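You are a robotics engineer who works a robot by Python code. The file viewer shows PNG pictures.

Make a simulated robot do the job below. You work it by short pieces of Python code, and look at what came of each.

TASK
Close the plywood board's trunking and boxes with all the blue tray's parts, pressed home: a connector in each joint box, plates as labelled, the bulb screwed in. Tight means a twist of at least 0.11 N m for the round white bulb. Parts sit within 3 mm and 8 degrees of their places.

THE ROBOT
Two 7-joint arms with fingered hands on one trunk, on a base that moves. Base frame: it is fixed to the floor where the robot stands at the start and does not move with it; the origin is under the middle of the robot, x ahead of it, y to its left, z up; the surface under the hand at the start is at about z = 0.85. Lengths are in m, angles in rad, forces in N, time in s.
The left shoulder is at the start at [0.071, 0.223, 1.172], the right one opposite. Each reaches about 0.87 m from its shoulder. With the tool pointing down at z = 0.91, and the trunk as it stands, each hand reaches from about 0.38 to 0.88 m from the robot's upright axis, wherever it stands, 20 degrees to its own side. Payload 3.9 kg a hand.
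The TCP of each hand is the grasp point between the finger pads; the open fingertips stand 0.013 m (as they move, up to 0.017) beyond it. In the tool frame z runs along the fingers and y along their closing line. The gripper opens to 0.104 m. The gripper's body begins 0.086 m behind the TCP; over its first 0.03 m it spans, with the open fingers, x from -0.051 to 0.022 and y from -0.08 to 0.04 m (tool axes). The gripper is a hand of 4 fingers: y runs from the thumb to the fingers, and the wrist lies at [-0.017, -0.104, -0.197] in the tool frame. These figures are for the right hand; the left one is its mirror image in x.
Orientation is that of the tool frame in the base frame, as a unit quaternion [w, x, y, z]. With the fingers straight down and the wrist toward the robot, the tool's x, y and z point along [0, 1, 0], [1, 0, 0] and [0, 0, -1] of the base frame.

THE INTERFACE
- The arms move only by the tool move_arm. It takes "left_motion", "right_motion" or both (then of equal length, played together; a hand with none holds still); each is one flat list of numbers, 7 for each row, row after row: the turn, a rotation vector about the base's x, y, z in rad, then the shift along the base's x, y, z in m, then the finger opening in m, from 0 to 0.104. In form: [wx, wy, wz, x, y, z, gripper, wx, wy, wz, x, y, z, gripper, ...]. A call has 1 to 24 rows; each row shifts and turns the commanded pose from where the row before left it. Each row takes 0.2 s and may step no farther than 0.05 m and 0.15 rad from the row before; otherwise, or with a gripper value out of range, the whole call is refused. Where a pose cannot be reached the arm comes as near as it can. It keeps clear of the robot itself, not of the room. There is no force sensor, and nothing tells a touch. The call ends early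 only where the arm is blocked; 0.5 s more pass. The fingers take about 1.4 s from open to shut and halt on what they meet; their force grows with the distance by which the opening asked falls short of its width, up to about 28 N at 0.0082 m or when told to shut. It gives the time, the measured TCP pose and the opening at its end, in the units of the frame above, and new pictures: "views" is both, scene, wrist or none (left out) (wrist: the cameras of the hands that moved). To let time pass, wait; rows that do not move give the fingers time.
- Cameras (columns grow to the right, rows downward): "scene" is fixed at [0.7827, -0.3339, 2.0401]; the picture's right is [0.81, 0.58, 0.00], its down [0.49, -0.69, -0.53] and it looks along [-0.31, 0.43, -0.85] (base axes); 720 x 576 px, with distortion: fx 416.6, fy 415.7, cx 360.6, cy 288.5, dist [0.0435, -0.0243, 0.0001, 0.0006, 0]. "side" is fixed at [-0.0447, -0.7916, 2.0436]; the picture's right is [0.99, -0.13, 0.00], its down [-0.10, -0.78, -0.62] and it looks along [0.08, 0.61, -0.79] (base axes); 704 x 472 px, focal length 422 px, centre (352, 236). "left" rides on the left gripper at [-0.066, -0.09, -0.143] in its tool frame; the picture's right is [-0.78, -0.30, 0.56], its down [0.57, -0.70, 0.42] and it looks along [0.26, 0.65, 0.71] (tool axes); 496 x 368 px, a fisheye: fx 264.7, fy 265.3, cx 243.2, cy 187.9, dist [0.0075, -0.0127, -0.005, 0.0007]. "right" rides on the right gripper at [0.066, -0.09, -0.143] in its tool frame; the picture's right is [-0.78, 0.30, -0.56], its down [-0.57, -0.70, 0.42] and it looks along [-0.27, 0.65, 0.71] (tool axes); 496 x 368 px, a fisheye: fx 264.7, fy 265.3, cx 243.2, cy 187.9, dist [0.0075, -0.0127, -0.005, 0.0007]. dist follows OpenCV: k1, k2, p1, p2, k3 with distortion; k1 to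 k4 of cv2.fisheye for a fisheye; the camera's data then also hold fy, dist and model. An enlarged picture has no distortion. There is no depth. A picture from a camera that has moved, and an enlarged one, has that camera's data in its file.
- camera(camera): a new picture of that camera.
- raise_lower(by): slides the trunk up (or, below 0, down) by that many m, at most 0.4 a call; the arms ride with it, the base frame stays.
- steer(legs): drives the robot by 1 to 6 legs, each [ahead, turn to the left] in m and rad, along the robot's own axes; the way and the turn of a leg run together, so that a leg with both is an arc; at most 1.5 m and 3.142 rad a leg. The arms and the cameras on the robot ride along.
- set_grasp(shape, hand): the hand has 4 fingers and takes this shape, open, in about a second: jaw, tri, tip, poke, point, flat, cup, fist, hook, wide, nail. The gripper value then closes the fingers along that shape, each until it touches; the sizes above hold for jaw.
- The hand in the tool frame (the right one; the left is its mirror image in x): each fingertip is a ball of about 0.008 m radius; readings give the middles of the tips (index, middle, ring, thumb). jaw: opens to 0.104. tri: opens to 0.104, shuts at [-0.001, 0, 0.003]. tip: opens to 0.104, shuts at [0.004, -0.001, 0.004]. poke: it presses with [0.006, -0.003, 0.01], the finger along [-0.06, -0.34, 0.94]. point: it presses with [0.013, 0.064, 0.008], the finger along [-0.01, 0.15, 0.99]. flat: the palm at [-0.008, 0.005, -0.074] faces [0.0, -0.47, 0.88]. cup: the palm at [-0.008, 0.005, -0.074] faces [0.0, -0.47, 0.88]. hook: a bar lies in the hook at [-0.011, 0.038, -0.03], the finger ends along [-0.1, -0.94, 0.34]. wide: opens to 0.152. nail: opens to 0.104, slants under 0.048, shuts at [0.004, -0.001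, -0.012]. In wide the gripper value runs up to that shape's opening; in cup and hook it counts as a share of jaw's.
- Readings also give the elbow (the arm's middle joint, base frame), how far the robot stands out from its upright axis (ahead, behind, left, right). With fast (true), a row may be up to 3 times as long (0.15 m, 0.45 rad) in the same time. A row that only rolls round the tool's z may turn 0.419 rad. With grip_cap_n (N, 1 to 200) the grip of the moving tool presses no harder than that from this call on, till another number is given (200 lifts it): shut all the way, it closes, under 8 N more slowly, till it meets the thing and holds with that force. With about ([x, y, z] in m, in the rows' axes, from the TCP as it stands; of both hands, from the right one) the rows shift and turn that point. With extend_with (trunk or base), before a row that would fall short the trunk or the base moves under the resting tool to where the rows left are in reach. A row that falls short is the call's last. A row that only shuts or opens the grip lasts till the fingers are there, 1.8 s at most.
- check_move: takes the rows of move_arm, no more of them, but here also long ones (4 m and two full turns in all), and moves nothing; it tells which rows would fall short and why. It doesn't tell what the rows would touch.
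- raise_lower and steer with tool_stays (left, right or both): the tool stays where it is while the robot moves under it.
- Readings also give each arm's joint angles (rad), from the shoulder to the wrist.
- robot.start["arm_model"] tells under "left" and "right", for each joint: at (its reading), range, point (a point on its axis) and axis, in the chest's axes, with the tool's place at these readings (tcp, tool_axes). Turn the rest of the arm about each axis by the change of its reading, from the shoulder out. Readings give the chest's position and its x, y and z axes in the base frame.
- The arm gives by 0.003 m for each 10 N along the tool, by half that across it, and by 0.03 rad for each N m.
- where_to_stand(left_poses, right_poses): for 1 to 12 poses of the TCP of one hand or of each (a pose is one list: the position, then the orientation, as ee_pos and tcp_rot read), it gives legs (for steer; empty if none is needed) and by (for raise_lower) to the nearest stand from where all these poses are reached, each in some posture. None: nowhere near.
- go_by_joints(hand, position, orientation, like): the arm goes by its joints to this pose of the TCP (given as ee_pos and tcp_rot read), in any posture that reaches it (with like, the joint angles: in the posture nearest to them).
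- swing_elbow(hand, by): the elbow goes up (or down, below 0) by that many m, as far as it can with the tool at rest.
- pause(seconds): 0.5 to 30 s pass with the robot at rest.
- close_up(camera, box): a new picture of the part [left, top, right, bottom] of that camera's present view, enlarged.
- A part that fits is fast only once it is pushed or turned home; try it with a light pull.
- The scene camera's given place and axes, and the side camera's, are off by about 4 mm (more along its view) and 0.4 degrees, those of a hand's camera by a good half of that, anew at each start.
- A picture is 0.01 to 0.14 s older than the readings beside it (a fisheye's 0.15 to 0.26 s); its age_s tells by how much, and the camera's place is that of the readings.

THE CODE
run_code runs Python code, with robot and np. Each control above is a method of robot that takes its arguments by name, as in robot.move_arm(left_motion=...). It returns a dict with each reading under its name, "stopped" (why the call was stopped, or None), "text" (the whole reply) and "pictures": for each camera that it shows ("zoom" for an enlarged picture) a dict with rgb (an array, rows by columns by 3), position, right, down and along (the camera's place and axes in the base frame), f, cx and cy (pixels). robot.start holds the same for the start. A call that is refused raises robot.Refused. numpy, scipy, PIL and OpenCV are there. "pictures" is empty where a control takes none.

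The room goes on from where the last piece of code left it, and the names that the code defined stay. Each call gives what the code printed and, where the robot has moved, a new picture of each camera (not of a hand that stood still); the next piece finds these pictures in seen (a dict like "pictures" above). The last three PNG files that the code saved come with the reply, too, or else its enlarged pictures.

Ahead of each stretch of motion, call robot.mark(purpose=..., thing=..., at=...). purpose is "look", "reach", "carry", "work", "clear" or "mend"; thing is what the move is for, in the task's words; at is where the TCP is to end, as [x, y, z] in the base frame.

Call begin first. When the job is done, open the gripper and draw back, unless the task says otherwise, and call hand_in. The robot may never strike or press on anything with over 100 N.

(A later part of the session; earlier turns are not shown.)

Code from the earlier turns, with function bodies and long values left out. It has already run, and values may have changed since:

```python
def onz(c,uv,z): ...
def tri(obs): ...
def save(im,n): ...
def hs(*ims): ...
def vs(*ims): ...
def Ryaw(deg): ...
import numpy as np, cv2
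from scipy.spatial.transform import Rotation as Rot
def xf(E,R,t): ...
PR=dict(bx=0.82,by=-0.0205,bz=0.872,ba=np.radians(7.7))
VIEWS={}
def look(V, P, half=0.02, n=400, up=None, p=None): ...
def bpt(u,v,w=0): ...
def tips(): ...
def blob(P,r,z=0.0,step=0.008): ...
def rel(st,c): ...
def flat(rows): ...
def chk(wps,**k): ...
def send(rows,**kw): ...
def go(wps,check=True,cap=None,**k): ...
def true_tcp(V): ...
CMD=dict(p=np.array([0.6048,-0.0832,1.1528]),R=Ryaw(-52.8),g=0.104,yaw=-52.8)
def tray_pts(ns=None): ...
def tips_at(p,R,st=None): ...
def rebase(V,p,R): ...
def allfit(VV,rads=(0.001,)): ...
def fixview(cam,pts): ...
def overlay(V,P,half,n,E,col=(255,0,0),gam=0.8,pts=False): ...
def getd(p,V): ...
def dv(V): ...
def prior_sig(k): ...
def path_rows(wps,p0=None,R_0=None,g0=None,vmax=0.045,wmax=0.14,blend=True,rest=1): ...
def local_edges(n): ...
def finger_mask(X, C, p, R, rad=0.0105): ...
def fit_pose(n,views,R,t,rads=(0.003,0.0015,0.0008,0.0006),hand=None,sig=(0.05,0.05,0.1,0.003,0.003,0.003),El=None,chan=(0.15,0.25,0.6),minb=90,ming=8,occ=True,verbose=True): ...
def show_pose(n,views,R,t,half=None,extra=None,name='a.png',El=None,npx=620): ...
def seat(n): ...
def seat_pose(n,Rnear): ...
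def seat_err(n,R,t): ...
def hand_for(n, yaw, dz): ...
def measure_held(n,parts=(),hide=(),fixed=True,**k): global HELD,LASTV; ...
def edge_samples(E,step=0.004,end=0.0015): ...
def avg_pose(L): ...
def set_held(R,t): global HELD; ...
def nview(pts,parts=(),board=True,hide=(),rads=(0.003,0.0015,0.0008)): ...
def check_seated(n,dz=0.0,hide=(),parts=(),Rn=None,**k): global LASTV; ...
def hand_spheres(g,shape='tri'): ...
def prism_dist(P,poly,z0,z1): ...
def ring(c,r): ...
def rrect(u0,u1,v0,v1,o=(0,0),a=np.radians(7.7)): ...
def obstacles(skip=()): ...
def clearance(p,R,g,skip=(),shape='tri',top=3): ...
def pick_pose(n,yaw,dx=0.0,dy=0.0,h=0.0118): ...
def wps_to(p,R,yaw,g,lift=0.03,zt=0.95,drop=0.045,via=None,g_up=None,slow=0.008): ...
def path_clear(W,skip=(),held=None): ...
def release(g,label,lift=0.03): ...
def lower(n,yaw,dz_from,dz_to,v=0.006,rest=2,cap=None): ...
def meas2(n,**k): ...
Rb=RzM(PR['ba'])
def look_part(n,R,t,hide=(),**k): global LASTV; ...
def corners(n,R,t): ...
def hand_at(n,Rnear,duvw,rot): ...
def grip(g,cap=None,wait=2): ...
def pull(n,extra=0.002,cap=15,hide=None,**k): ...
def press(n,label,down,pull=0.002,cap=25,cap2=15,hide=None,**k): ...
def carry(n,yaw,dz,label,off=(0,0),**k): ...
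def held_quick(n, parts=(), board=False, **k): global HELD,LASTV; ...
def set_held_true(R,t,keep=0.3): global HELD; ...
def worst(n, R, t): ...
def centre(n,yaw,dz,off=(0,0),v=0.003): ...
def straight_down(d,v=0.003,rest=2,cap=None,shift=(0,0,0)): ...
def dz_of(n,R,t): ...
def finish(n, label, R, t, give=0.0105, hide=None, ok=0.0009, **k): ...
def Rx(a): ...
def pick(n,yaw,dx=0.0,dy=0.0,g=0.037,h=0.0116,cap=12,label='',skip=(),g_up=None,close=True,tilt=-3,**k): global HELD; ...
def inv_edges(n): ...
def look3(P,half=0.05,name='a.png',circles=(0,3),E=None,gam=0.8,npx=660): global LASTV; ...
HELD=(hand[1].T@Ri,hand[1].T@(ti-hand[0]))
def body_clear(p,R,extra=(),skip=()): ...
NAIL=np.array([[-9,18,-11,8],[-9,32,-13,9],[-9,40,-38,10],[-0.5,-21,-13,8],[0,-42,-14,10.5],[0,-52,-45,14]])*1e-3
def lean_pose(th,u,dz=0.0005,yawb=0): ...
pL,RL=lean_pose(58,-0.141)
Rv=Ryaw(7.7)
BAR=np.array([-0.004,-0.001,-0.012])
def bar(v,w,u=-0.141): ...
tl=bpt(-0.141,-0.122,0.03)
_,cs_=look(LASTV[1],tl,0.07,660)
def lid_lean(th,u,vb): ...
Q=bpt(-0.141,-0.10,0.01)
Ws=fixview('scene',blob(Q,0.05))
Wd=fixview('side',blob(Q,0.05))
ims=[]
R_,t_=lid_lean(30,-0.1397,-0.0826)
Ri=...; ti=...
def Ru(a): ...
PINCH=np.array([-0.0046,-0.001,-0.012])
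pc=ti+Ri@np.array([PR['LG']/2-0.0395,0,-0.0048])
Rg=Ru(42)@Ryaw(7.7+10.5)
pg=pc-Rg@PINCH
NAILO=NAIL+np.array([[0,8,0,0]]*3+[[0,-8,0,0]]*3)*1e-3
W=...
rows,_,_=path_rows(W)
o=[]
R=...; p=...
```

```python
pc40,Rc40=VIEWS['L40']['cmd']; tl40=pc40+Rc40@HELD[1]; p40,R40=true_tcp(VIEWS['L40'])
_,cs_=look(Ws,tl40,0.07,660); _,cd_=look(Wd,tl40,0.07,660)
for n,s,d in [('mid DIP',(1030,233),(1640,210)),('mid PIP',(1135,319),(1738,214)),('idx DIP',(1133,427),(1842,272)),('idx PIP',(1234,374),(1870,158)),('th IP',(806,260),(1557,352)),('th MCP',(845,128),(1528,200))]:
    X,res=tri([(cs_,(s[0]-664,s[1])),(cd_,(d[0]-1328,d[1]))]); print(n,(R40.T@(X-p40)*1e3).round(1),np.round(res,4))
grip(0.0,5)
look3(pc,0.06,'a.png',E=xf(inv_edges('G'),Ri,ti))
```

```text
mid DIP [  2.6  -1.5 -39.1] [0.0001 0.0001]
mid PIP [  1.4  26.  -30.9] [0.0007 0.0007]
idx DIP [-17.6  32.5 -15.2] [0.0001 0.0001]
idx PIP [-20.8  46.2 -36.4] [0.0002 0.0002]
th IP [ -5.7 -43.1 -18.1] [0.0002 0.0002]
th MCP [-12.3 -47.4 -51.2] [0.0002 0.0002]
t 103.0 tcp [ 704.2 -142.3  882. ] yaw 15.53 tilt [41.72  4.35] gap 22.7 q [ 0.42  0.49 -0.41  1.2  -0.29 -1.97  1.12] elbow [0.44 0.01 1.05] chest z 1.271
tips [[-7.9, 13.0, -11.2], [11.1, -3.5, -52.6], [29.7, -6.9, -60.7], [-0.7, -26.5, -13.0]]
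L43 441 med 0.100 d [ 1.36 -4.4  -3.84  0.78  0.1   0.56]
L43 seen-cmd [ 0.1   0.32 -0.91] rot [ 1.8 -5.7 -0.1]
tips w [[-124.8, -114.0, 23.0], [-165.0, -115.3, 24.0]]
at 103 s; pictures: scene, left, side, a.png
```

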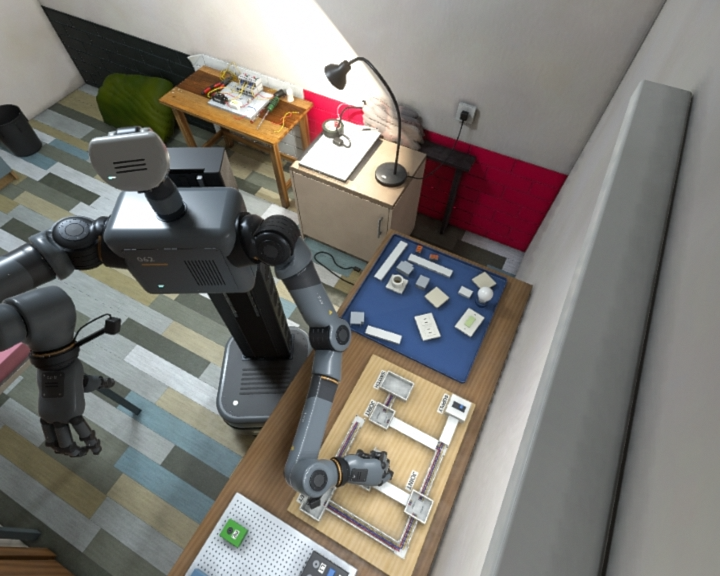

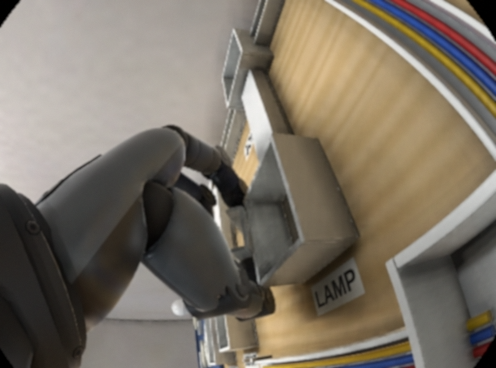

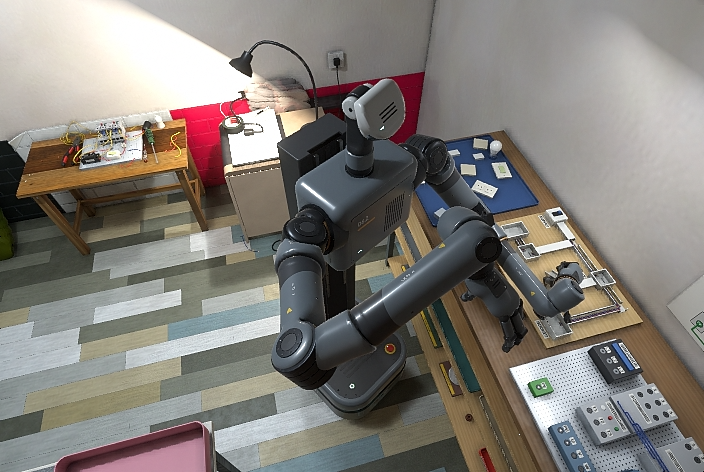

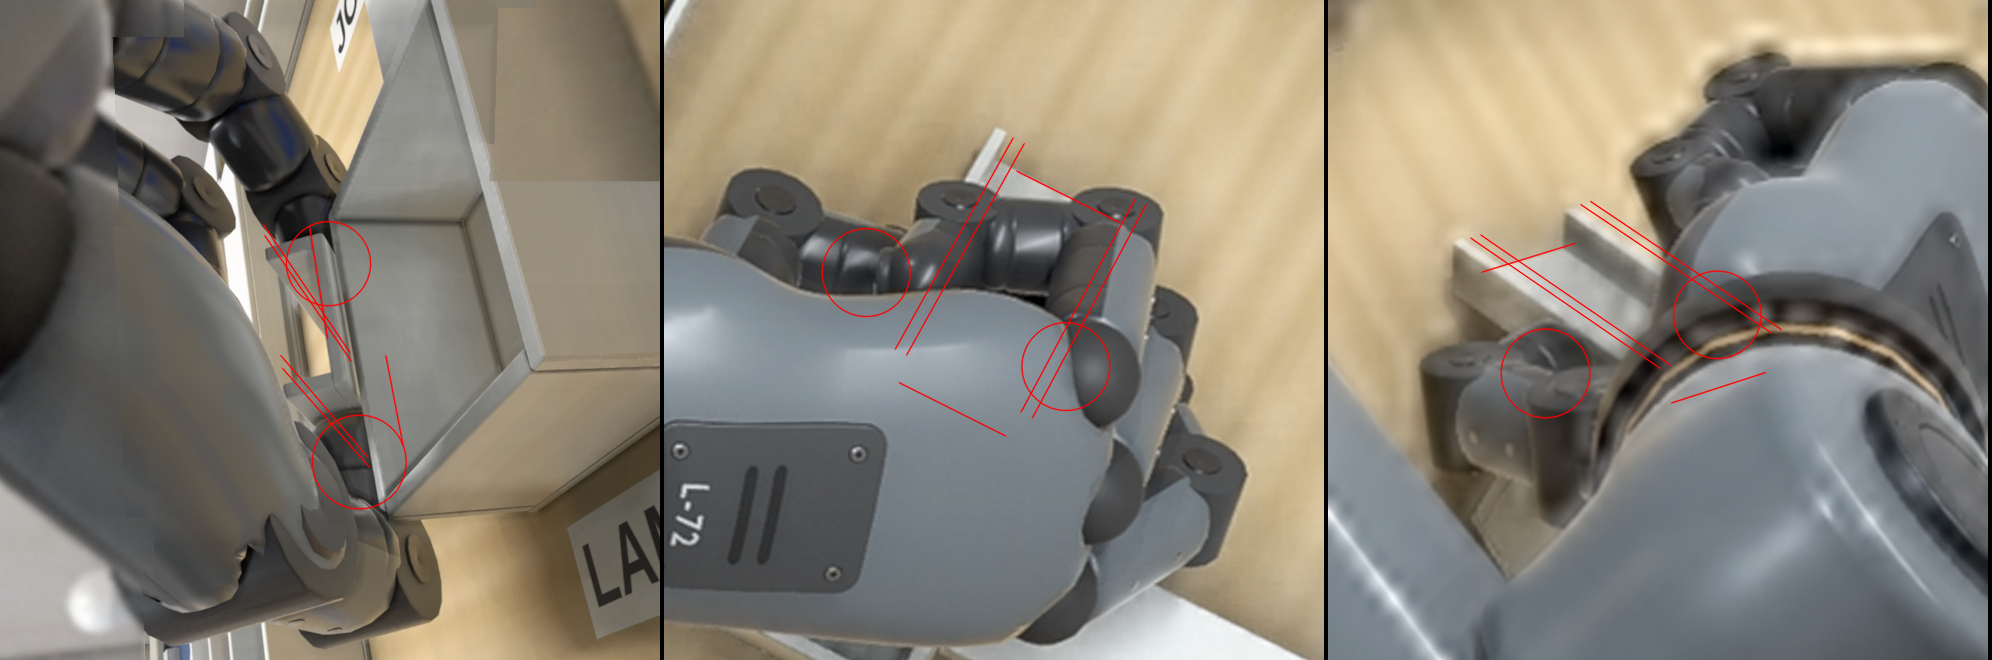

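```python
import inspect
import dis
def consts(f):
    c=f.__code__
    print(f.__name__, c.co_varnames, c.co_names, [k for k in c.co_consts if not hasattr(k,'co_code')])
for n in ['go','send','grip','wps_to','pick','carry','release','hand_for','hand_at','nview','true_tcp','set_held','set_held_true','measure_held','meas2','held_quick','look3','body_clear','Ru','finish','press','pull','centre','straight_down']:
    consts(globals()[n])
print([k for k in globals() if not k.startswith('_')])
look3(ti,half=0.06)
```

```text
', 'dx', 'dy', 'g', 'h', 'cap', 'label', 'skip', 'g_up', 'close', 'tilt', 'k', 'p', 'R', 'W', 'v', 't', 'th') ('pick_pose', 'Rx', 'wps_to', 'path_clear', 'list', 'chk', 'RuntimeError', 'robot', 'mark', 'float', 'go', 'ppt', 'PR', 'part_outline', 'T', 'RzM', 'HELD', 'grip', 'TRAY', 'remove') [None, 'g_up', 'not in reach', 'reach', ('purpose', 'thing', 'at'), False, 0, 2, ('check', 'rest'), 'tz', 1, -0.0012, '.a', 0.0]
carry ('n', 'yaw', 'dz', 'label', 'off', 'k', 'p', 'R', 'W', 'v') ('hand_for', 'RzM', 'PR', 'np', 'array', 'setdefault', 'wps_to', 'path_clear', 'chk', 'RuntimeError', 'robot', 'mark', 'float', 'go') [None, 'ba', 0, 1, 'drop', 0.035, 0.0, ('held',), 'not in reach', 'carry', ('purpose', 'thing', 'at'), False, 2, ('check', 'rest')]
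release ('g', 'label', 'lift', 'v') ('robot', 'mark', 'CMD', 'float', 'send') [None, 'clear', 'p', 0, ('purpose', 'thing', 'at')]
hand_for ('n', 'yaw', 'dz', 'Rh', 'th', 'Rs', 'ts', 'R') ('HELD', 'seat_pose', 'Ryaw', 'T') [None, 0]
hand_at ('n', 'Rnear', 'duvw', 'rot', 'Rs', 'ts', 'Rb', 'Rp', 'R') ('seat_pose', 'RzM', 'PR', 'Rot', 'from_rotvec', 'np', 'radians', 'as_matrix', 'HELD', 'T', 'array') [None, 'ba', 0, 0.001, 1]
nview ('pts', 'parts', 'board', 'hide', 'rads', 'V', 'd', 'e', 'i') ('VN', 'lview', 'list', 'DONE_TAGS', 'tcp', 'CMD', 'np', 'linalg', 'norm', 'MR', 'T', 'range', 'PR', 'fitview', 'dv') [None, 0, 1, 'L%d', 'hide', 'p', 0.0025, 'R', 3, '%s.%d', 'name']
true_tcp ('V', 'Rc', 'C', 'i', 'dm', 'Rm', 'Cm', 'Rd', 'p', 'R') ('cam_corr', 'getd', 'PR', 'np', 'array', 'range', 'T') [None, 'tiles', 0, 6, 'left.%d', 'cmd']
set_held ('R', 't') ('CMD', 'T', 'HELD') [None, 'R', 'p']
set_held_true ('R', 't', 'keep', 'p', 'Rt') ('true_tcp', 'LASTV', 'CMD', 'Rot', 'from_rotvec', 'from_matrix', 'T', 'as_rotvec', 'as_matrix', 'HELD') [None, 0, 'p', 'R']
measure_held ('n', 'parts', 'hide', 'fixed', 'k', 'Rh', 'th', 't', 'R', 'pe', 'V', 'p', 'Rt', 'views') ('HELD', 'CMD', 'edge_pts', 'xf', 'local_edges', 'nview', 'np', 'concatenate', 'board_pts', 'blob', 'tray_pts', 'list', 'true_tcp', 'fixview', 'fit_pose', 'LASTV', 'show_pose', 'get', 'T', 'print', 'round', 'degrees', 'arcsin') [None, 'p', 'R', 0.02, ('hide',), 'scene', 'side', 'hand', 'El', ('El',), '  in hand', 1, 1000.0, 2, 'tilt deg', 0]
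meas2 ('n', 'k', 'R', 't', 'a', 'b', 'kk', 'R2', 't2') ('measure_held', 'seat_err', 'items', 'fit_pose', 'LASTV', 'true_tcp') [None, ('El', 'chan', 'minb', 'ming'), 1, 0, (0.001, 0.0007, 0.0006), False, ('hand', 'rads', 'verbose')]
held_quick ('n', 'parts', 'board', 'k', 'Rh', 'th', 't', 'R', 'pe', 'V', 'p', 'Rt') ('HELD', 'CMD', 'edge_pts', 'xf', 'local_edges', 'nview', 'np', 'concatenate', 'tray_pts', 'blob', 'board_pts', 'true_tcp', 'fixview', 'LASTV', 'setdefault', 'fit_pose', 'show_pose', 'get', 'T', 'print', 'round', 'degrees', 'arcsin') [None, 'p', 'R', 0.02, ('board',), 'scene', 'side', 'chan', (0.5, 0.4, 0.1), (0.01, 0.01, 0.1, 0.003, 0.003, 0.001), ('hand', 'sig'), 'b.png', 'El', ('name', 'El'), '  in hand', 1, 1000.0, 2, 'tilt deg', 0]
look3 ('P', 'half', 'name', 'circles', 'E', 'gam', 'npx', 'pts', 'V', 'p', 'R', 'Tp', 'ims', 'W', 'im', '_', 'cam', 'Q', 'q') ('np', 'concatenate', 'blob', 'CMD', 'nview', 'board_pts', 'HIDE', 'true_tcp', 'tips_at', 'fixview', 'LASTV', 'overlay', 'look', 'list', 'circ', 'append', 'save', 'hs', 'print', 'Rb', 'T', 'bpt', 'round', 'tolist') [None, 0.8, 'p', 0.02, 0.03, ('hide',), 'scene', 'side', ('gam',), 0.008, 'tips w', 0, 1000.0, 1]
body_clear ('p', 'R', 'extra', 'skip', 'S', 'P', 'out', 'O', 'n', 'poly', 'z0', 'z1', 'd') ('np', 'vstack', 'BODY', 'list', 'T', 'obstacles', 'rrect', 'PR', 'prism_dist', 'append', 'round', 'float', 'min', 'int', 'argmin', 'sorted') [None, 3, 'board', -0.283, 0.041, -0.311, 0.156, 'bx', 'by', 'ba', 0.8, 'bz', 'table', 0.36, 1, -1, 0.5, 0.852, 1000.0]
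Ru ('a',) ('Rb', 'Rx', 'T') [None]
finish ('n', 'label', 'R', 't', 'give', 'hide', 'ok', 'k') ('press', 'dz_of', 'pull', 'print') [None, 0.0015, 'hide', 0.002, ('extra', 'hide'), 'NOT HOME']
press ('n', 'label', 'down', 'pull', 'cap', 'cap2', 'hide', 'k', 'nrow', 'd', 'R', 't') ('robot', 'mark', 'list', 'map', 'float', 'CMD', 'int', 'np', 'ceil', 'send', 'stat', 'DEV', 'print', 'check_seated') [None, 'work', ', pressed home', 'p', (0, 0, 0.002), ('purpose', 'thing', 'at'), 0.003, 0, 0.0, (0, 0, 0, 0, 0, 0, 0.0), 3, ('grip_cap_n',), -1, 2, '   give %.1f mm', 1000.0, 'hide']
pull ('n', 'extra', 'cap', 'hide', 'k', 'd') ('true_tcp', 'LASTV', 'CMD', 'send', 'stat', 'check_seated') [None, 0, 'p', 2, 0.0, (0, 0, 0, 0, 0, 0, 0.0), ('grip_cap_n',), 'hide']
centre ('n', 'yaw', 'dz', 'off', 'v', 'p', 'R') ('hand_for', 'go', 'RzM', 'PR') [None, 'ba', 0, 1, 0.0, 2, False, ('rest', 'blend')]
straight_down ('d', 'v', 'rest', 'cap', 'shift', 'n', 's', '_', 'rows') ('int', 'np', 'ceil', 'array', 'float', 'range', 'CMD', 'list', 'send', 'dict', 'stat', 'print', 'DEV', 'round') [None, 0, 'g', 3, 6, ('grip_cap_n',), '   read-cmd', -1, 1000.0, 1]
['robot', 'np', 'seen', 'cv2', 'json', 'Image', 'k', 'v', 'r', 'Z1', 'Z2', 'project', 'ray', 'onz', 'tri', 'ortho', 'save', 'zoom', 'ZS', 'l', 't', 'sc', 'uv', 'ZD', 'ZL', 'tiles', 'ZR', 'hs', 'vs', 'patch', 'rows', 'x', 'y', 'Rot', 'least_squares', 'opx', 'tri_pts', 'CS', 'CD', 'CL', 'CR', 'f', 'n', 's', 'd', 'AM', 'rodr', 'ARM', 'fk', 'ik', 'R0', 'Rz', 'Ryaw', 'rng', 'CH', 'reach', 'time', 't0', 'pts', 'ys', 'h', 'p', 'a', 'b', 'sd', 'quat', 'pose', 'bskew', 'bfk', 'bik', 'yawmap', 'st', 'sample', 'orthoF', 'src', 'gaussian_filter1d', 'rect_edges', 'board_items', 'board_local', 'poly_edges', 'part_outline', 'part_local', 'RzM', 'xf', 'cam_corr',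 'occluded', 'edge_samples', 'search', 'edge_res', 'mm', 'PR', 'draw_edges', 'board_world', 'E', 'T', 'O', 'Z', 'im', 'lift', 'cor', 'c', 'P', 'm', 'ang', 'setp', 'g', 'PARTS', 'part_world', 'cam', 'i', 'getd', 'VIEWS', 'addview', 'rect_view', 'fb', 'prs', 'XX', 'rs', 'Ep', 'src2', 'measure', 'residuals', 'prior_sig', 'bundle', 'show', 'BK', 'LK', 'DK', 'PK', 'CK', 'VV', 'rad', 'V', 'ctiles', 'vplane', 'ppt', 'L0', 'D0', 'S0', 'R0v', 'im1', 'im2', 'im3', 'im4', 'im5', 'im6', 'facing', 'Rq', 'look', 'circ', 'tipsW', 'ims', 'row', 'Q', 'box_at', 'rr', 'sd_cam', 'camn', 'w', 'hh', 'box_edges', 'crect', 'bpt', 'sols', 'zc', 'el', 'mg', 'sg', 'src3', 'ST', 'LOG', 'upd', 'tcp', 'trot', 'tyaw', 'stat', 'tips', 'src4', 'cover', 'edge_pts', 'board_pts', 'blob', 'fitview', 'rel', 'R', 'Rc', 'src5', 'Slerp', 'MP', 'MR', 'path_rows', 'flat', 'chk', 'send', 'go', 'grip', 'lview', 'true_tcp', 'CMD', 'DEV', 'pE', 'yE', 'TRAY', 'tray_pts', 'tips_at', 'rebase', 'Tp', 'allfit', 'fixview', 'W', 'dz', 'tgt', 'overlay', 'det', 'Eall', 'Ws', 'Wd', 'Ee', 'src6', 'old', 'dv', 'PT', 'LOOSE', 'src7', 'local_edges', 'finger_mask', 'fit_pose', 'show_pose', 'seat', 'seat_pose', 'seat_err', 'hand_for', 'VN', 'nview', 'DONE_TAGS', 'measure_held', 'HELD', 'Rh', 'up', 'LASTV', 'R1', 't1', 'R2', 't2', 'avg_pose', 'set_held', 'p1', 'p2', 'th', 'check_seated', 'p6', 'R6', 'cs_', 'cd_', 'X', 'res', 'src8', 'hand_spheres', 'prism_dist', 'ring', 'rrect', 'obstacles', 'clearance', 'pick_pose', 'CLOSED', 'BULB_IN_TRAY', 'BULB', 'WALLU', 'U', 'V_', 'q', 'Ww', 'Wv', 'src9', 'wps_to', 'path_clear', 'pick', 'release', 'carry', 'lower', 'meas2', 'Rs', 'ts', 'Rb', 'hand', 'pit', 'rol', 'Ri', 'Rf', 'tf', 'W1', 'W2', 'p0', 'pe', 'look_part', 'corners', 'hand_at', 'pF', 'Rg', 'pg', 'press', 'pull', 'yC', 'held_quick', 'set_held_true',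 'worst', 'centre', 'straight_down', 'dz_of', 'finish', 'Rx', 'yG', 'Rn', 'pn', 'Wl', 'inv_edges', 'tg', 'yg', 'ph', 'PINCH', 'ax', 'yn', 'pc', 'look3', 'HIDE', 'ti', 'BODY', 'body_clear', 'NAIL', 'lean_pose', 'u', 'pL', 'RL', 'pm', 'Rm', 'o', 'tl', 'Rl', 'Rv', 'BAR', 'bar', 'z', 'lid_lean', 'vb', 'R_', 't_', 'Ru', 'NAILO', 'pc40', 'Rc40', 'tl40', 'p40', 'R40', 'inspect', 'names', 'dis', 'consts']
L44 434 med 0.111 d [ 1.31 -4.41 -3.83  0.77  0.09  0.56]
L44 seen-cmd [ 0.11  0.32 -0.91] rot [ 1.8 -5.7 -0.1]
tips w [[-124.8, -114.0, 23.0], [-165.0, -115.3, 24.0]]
at 103 s; pictures: a.png
```

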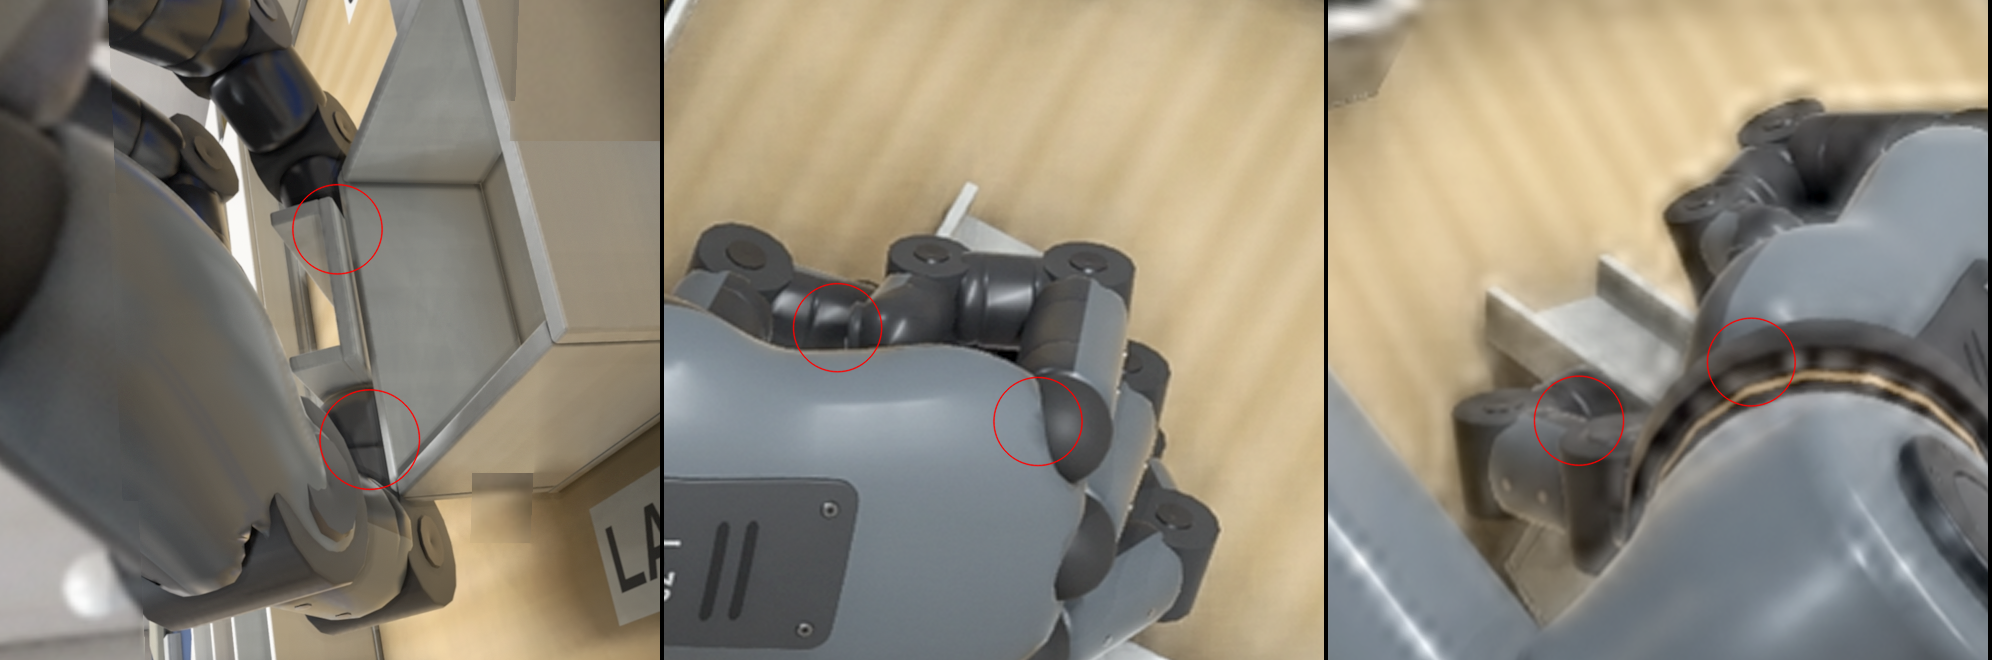

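```python
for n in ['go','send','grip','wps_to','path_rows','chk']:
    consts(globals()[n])
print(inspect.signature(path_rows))
B0=bpt(0,0,0)
def toB(p): return Rb.T@(np.asarray(p)-B0)
pc0=CMD['p']+CMD['R']@PINCH
print(toB(pc0)*1000, bpt(0.1,0,0))
def pin_pose(u,v,w,lean,yaw=18.2):
    R=Ru(lean)@Ryaw(yaw); pc=bpt(u/1000,v/1000,w/1000)
    return pc-R@PINCH,R
p_,R_=pin_pose(*(toB(pc0)*1000),42); print(p_-CMD['p'],np.abs(R_-CMD['R']).max())
for (u,v,w,l) in [(-140,-106,38,42),(-125,-100,55,20),(-105,-95,58,-15),(-90,-92,45,-48),(-90,-92,36,-48),(-90,-86,31,-35),(-90,-80,24,-20),(-90,-75,15,-6),(-90,-73,10.4,0)]:
    p_,R_=pin_pose(u,v,w,l); print((u,v,w,l),body_clear(p_,R_,[NAIL])[:3])
print(NAIL*1000)
```

```text
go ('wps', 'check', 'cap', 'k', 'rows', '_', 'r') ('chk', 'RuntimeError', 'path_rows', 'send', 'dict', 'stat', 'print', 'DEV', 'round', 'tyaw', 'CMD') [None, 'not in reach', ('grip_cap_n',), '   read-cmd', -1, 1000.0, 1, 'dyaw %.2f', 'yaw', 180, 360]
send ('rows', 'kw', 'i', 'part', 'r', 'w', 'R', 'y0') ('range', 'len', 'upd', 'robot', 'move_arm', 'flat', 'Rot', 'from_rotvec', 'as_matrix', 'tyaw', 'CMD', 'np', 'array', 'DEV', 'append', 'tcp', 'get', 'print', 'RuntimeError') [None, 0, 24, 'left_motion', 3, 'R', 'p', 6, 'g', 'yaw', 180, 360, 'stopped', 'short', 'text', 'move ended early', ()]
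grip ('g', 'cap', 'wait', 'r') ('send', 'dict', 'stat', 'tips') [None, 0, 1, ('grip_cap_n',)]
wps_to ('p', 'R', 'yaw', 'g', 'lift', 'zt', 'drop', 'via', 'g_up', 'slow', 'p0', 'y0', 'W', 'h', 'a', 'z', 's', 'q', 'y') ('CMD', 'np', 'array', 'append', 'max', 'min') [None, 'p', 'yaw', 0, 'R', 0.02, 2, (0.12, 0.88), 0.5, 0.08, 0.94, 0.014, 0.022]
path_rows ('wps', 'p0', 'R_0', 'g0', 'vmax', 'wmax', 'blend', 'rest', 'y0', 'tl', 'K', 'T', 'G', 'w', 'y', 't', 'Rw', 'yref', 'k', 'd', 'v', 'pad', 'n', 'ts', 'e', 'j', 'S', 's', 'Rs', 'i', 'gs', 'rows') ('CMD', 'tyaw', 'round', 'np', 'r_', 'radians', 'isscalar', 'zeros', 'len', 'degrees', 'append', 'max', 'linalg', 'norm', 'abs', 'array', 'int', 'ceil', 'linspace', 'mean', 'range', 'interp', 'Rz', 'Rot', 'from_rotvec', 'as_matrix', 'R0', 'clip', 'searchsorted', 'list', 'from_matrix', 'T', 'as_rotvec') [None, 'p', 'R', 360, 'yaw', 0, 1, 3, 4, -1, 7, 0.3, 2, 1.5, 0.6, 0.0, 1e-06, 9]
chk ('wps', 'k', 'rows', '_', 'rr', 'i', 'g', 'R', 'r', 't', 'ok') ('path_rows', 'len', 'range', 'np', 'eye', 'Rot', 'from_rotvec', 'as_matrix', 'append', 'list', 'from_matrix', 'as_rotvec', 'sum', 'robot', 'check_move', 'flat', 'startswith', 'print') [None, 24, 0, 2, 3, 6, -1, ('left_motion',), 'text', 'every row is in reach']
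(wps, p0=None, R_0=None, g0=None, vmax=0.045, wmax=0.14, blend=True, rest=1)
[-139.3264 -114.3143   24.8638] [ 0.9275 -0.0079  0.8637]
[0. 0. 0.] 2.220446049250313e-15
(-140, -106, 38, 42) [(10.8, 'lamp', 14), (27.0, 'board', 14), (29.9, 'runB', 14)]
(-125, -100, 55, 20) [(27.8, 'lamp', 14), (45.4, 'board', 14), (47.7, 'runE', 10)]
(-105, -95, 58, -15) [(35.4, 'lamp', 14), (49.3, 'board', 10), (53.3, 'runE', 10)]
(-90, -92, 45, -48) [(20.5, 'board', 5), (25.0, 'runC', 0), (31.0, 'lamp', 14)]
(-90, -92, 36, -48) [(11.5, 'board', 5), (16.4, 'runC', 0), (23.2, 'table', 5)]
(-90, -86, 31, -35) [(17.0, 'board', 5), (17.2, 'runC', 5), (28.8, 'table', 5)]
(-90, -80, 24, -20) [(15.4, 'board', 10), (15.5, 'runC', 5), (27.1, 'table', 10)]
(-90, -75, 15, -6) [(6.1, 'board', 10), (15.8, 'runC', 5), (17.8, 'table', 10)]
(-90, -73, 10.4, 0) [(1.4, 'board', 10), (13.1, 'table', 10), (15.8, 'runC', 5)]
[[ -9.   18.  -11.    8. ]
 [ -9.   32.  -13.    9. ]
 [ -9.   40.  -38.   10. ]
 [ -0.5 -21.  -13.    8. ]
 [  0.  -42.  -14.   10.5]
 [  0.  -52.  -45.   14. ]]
at 103 s; pictures: none, as the robot has not moved
```

```python
W=[]
for (u,v,w,l,st) in [(-139.3,-109,33,42,0.006),(-135,-104,46,34,0.012),(-118,-98,60,5,0.02),(-100,-94,56,-28,0.02),(-90,-92,42,-48,0.012)]:
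    p_,R_=pin_pose(u,v,w,l); W.append((p_,R_,0.0,st,18.2))
print(chk(W))
robot.mark(purpose='mend',thing='lid G that fell upside down: turn it back onto its legs',at=[float(x) for x in W[-1][0]])
go(W,rest=2,wmax=0.11)
tips()
# held pose guess from the pre-grip pose
Rg_=Ru(42)@Ryaw(18.2)
pg_=pc0-Rg_@PINCH
HELD=(Rg_.T@Ri,Rg_.T@(ti-pg_))
Rh,th=HELD
R_=CMD['R']@Rh; t_=CMD['p']+CMD['R']@th
look3(t_,half=0.055,E=xf(inv_edges('G'),R_,t_) if False else None)
```

```text
True
t 107.3 tcp [ 753.  -127.9  893.1] yaw 15.16 tilt [-47.71  -5.25] gap 22.4 q [-0.19  0.27  0.35  1.84  0.29 -0.83  1.23] elbow [0.31 0.14 0.99] chest z 1.271
   read-cmd [ 0.5  2.3 -1.1] dyaw 0.39
tips [[-7.9, 13.0, -11.2], [11.5, -2.3, -55.3], [29.7, -4.9, -63.8], [1.4, -24.6, -12.7]]
L45 617 med 0.054 d [ 1.87 -5.6  -1.01 -2.64  0.07  0.31]
L45 seen-cmd [ 0.2   2.48 -0.91] rot [ 3.7 -0.9  4.6]
tips w [[-75.1, -90.6, 41.1], [-113.8, -88.1, 40.4]]
at 107 s; pictures: scene, left, side, a.png
```

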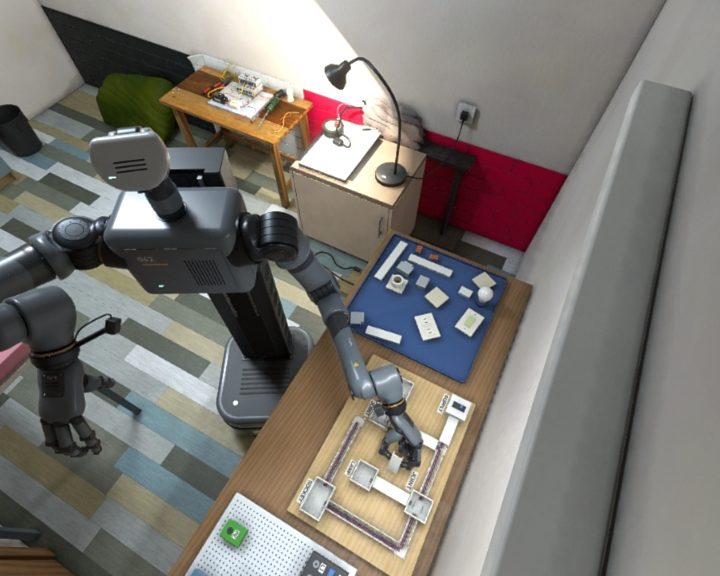

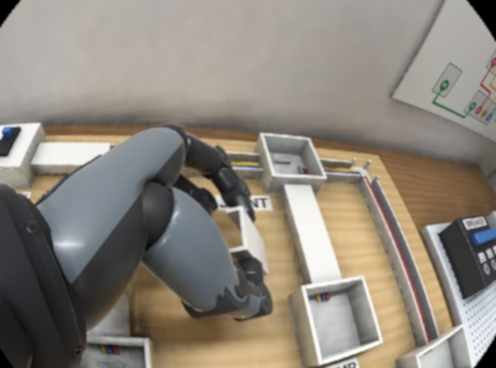

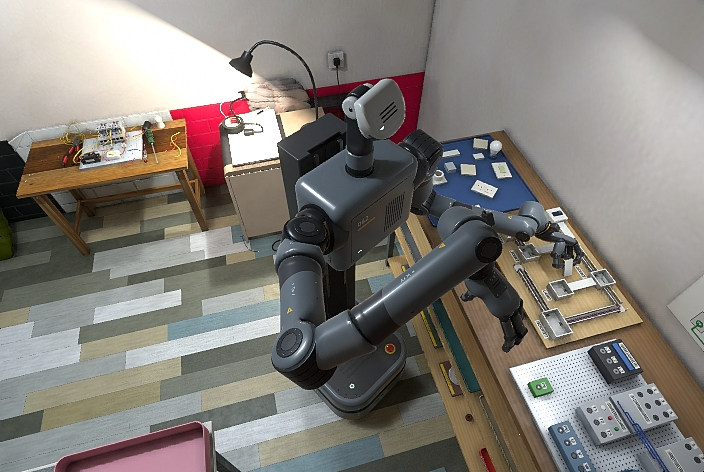

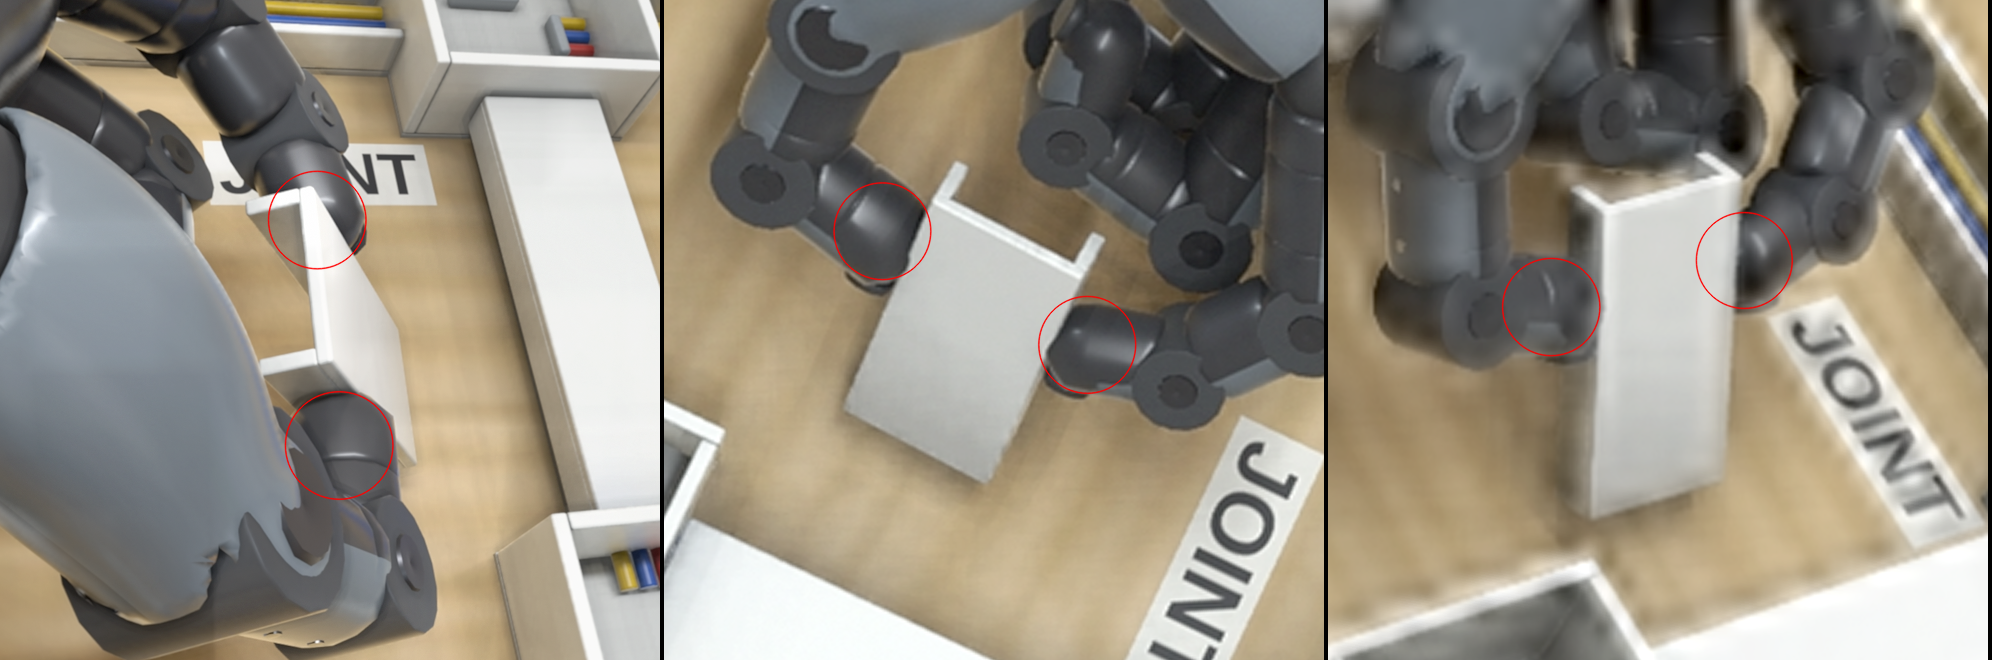

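```python
El=inv_edges('G')
print(len(El), El[0])
print(local_edges('G')[0], np.array([e[0] for e in local_edges('G')]).min(0)*1000, np.array([e[0] for e in local_edges('G')]).max(0)*1000)
t0_=t_+Rb@np.array([-0.0035,0.0025,-0.001])
Rf,tf=fit_pose('G',LASTV,R_,t0_,El=El,hand=true_tcp(LASTV[0]),rads=(0.004,0.003,0.0015,0.0008),sig=(0.1,0.1,0.1,0.004,0.004,0.004))
show_pose('G',LASTV,Rf,tf,El=El)
print(Rb.T@Rf, toB(tf)*1000)
C=np.array([[sx*0.029,sy*0.01375,z] for sx in (1,-1) for sy in (1,-1) for z in (0,0.01)])
print(np.round([toB(Rf@c+tf)*1000 for c in C],1))
```

```text
6 [[-0.0289 -0.0115  0.    ]
 [ 0.0289 -0.0115  0.    ]
 [ 0.     -1.      0.    ]]
[[ 0.0289 -0.0138  0.    ]
 [ 0.0289  0.0138  0.    ]
 [-1.      0.      0.    ]] [-28.8898 -13.7798   0.    ] [28.8898 13.7798  0.    ]
 fit G [('left', [3, 3, 0, 0, 13, 9], 0.05), ('scene', [6, 12, 13, 0, 13, 13], 0.09), ('side', [2, 0, 0, 0, 13, 13], 0.16)] moved deg [-1.97 -1.71 -1.94] mm [-0.64 -0.3  -0.14] sd [0.15 0.39 0.56] [0.08 0.06 0.17]
[[-0.0022 -0.999   0.0441]
 [-0.5321  0.0385  0.8458]
 [-0.8467 -0.0216 -0.5317]] [-94.2279 -90.8538  29.2737]
[[-108.  -105.8    4.4]
 [-107.6  -97.3   -0.9]
 [ -80.6 -106.8    5. ]
 [ -80.1  -98.4   -0.3]
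 [-107.9  -74.9   53.5]
 [-107.5  -66.4   48.2]
 [ -80.4  -76.    54.1]
 [ -80.   -67.5   48.8]]
at 107 s; pictures: a.png
```

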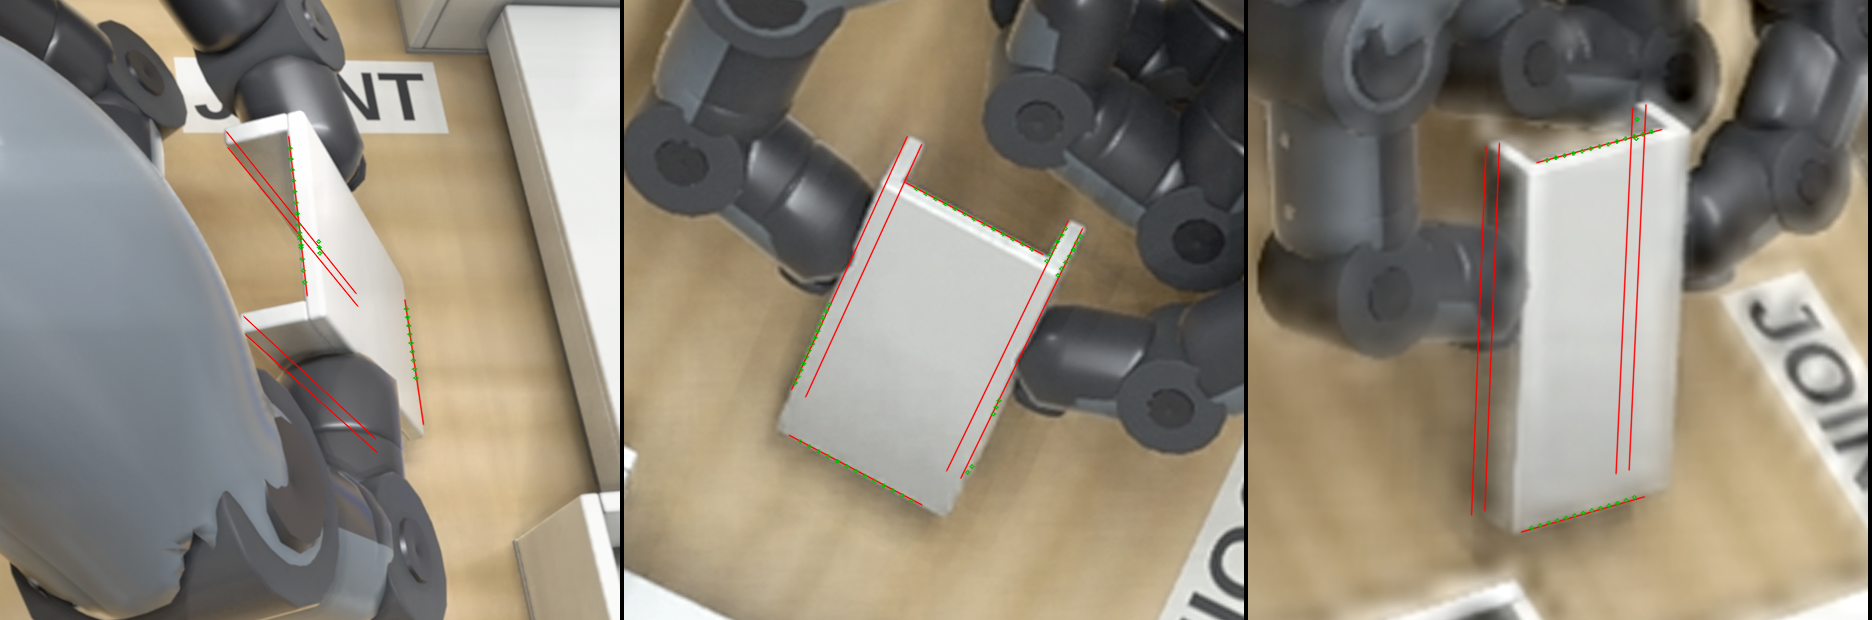

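```python
W=[]
for (u,v,w,l,st) in [(-91.5,-86,52,-48,0.006),(-92,-78,62,-30,0.012),(-94,-72,52,0,0.015)]:
    p_,R_=pin_pose(u,v,w,l); W.append((p_,R_,0.044,st,18.2))
print(chk(W))
robot.mark(purpose='mend',thing='lid G: let it tip onto its legs',at=[float(x) for x in W[-1][0]])
grip(0.044,wait=1)
go(W,rest=2,wmax=0.13)
look3(bpt(-0.094,-0.07,0.008),half=0.06)
```

```text
True
t 108.7 tcp [ 752.9 -128.1  893.2] yaw 15.16 tilt [-47.71  -5.25] gap 44.3 q [-0.19  0.27  0.35  1.84  0.29 -0.83  1.23] elbow [0.31 0.14 0.99] chest z 1.271
tips [[-10.6, 27.6, -12.6], [10.8, -2.9, -45.4], [29.3, -7.4, -55.0], [0.0, -30.6, -14.0]]
t 111.5 tcp [745.1 -98.4 902.7] yaw 18.55 tilt [-0.04 -0.25] gap 43.9 q [ 0.02  0.52  0.06  1.74 -0.09 -1.56  1.23] elbow [0.4  0.12 1.02] chest z 1.272
   read-cmd [ 0.7  2.2 -1. ] dyaw 0.35
L46 565 med 0.039 d [ 0.09 -1.59 -7.22 -0.51  0.61  1.46]
L46 seen-cmd [ 0.3   1.27 -1.01] rot [-2.5 -3.9  5.8]
tips w [[-64.3, -71.3, 51.7], [-123.5, -71.8, 52.9]]
at 112 s; pictures: scene, left, side, a.png
```

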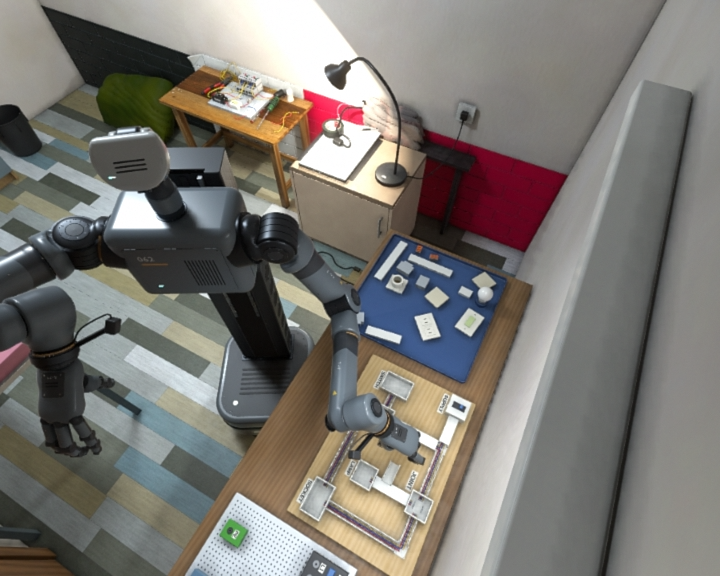

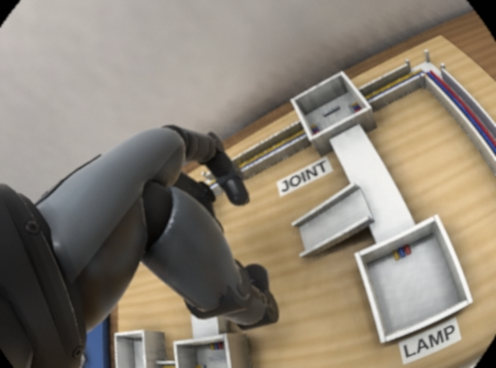

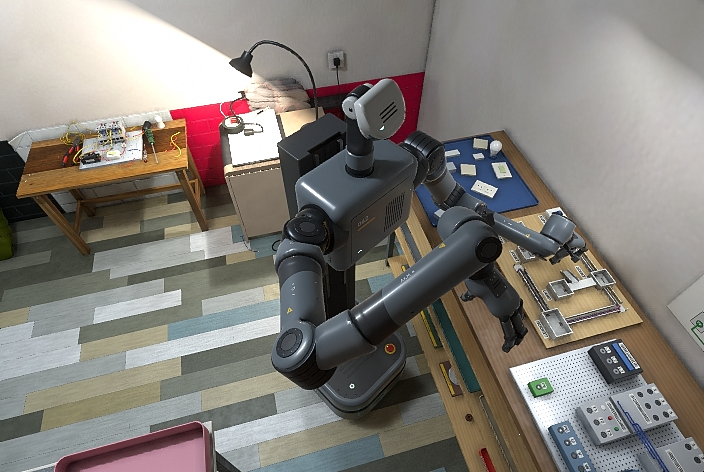

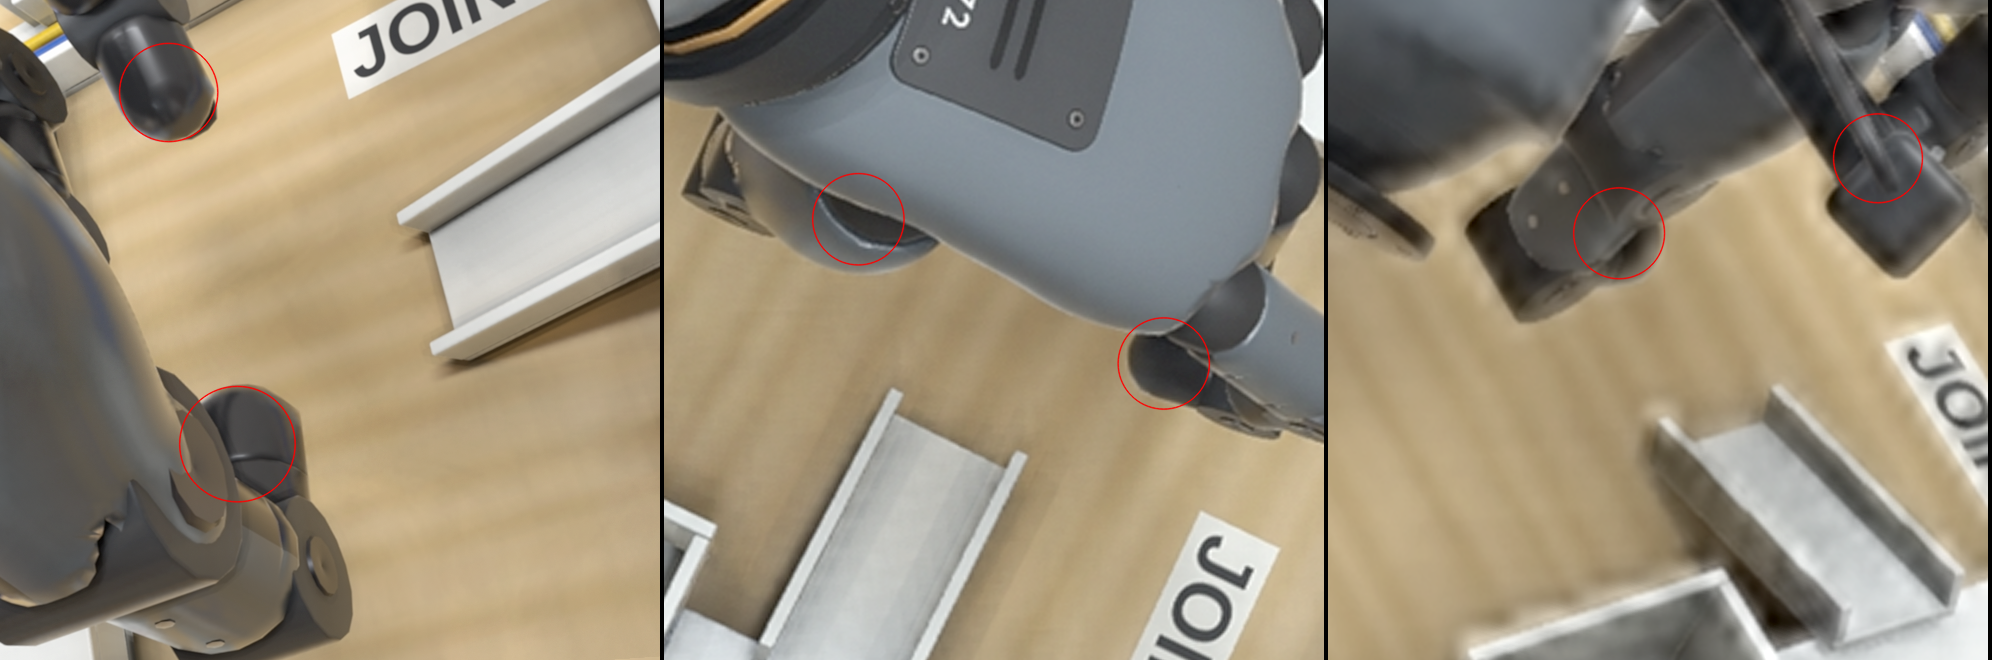

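```python
a=np.radians(17)
x_=Rb@np.array([0,np.cos(a),-np.sin(a)]); z_=Rb@np.array([0,np.sin(a),np.cos(a)]); R_=np.c_[x_,np.cross(z_,x_),z_]
t_=bpt(-0.092,-0.119,0.018)
HIDE=[]
look3(t_,half=0.05)
Rf,tf=fit_pose('G',LASTV,R_,t_,El=El,hand=true_tcp(LASTV[0]),rads=(0.005,0.004,0.003,0.0015,0.0008),sig=(0.1,0.1,0.1,0.005,0.005,0.005))
show_pose('G',LASTV,Rf,tf,El=El,name='b.png')
print(Rb.T@Rf, toB(tf)*1000)
C=np.array([[sx*0.029,sy*0.01375,z] for sx in (1,-1) for sy in (1,-1) for z in (0,-0.01)])
print(np.round([toB(Rf@c+tf)*1000 for c in C],1))
```

```text
L47 570 med 0.044 d [ 0.11 -1.62 -7.21 -0.52  0.61  1.45]
L47 seen-cmd [ 0.29  1.27 -1.01] rot [-2.5 -3.9  5.8]
tips w [[-64.3, -71.3, 51.7], [-123.5, -71.8, 52.9]]
 fit G [('left', [37, 37, 37, 37, 13, 13], 0.02), ('scene', [37, 37, 37, 37, 13, 13], 0.04), ('side', [37, 37, 37, 20, 13, 10], 0.06)] moved deg [-1.33 -0.55 -0.97] mm [-1.49  2.92  1.14] sd [0.12 0.15 0.08] [0.03 0.04 0.07]
[[ 0.0181 -0.9998 -0.001 ]
 [ 0.9488  0.0168  0.3155]
 [-0.3154 -0.0067  0.9489]] [ -93.0889 -115.911    19.1443]
[[-106.3  -88.2    9.9]
 [-106.3  -91.3    0.4]
 [ -78.8  -88.6   10.1]
 [ -78.8  -91.8    0.6]
 [-107.4 -143.2   28.2]
 [-107.4 -146.3   18.7]
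 [ -79.9 -143.7   28.4]
 [ -79.9 -146.8   18.9]]
at 112 s; pictures: a.png, b.png
```

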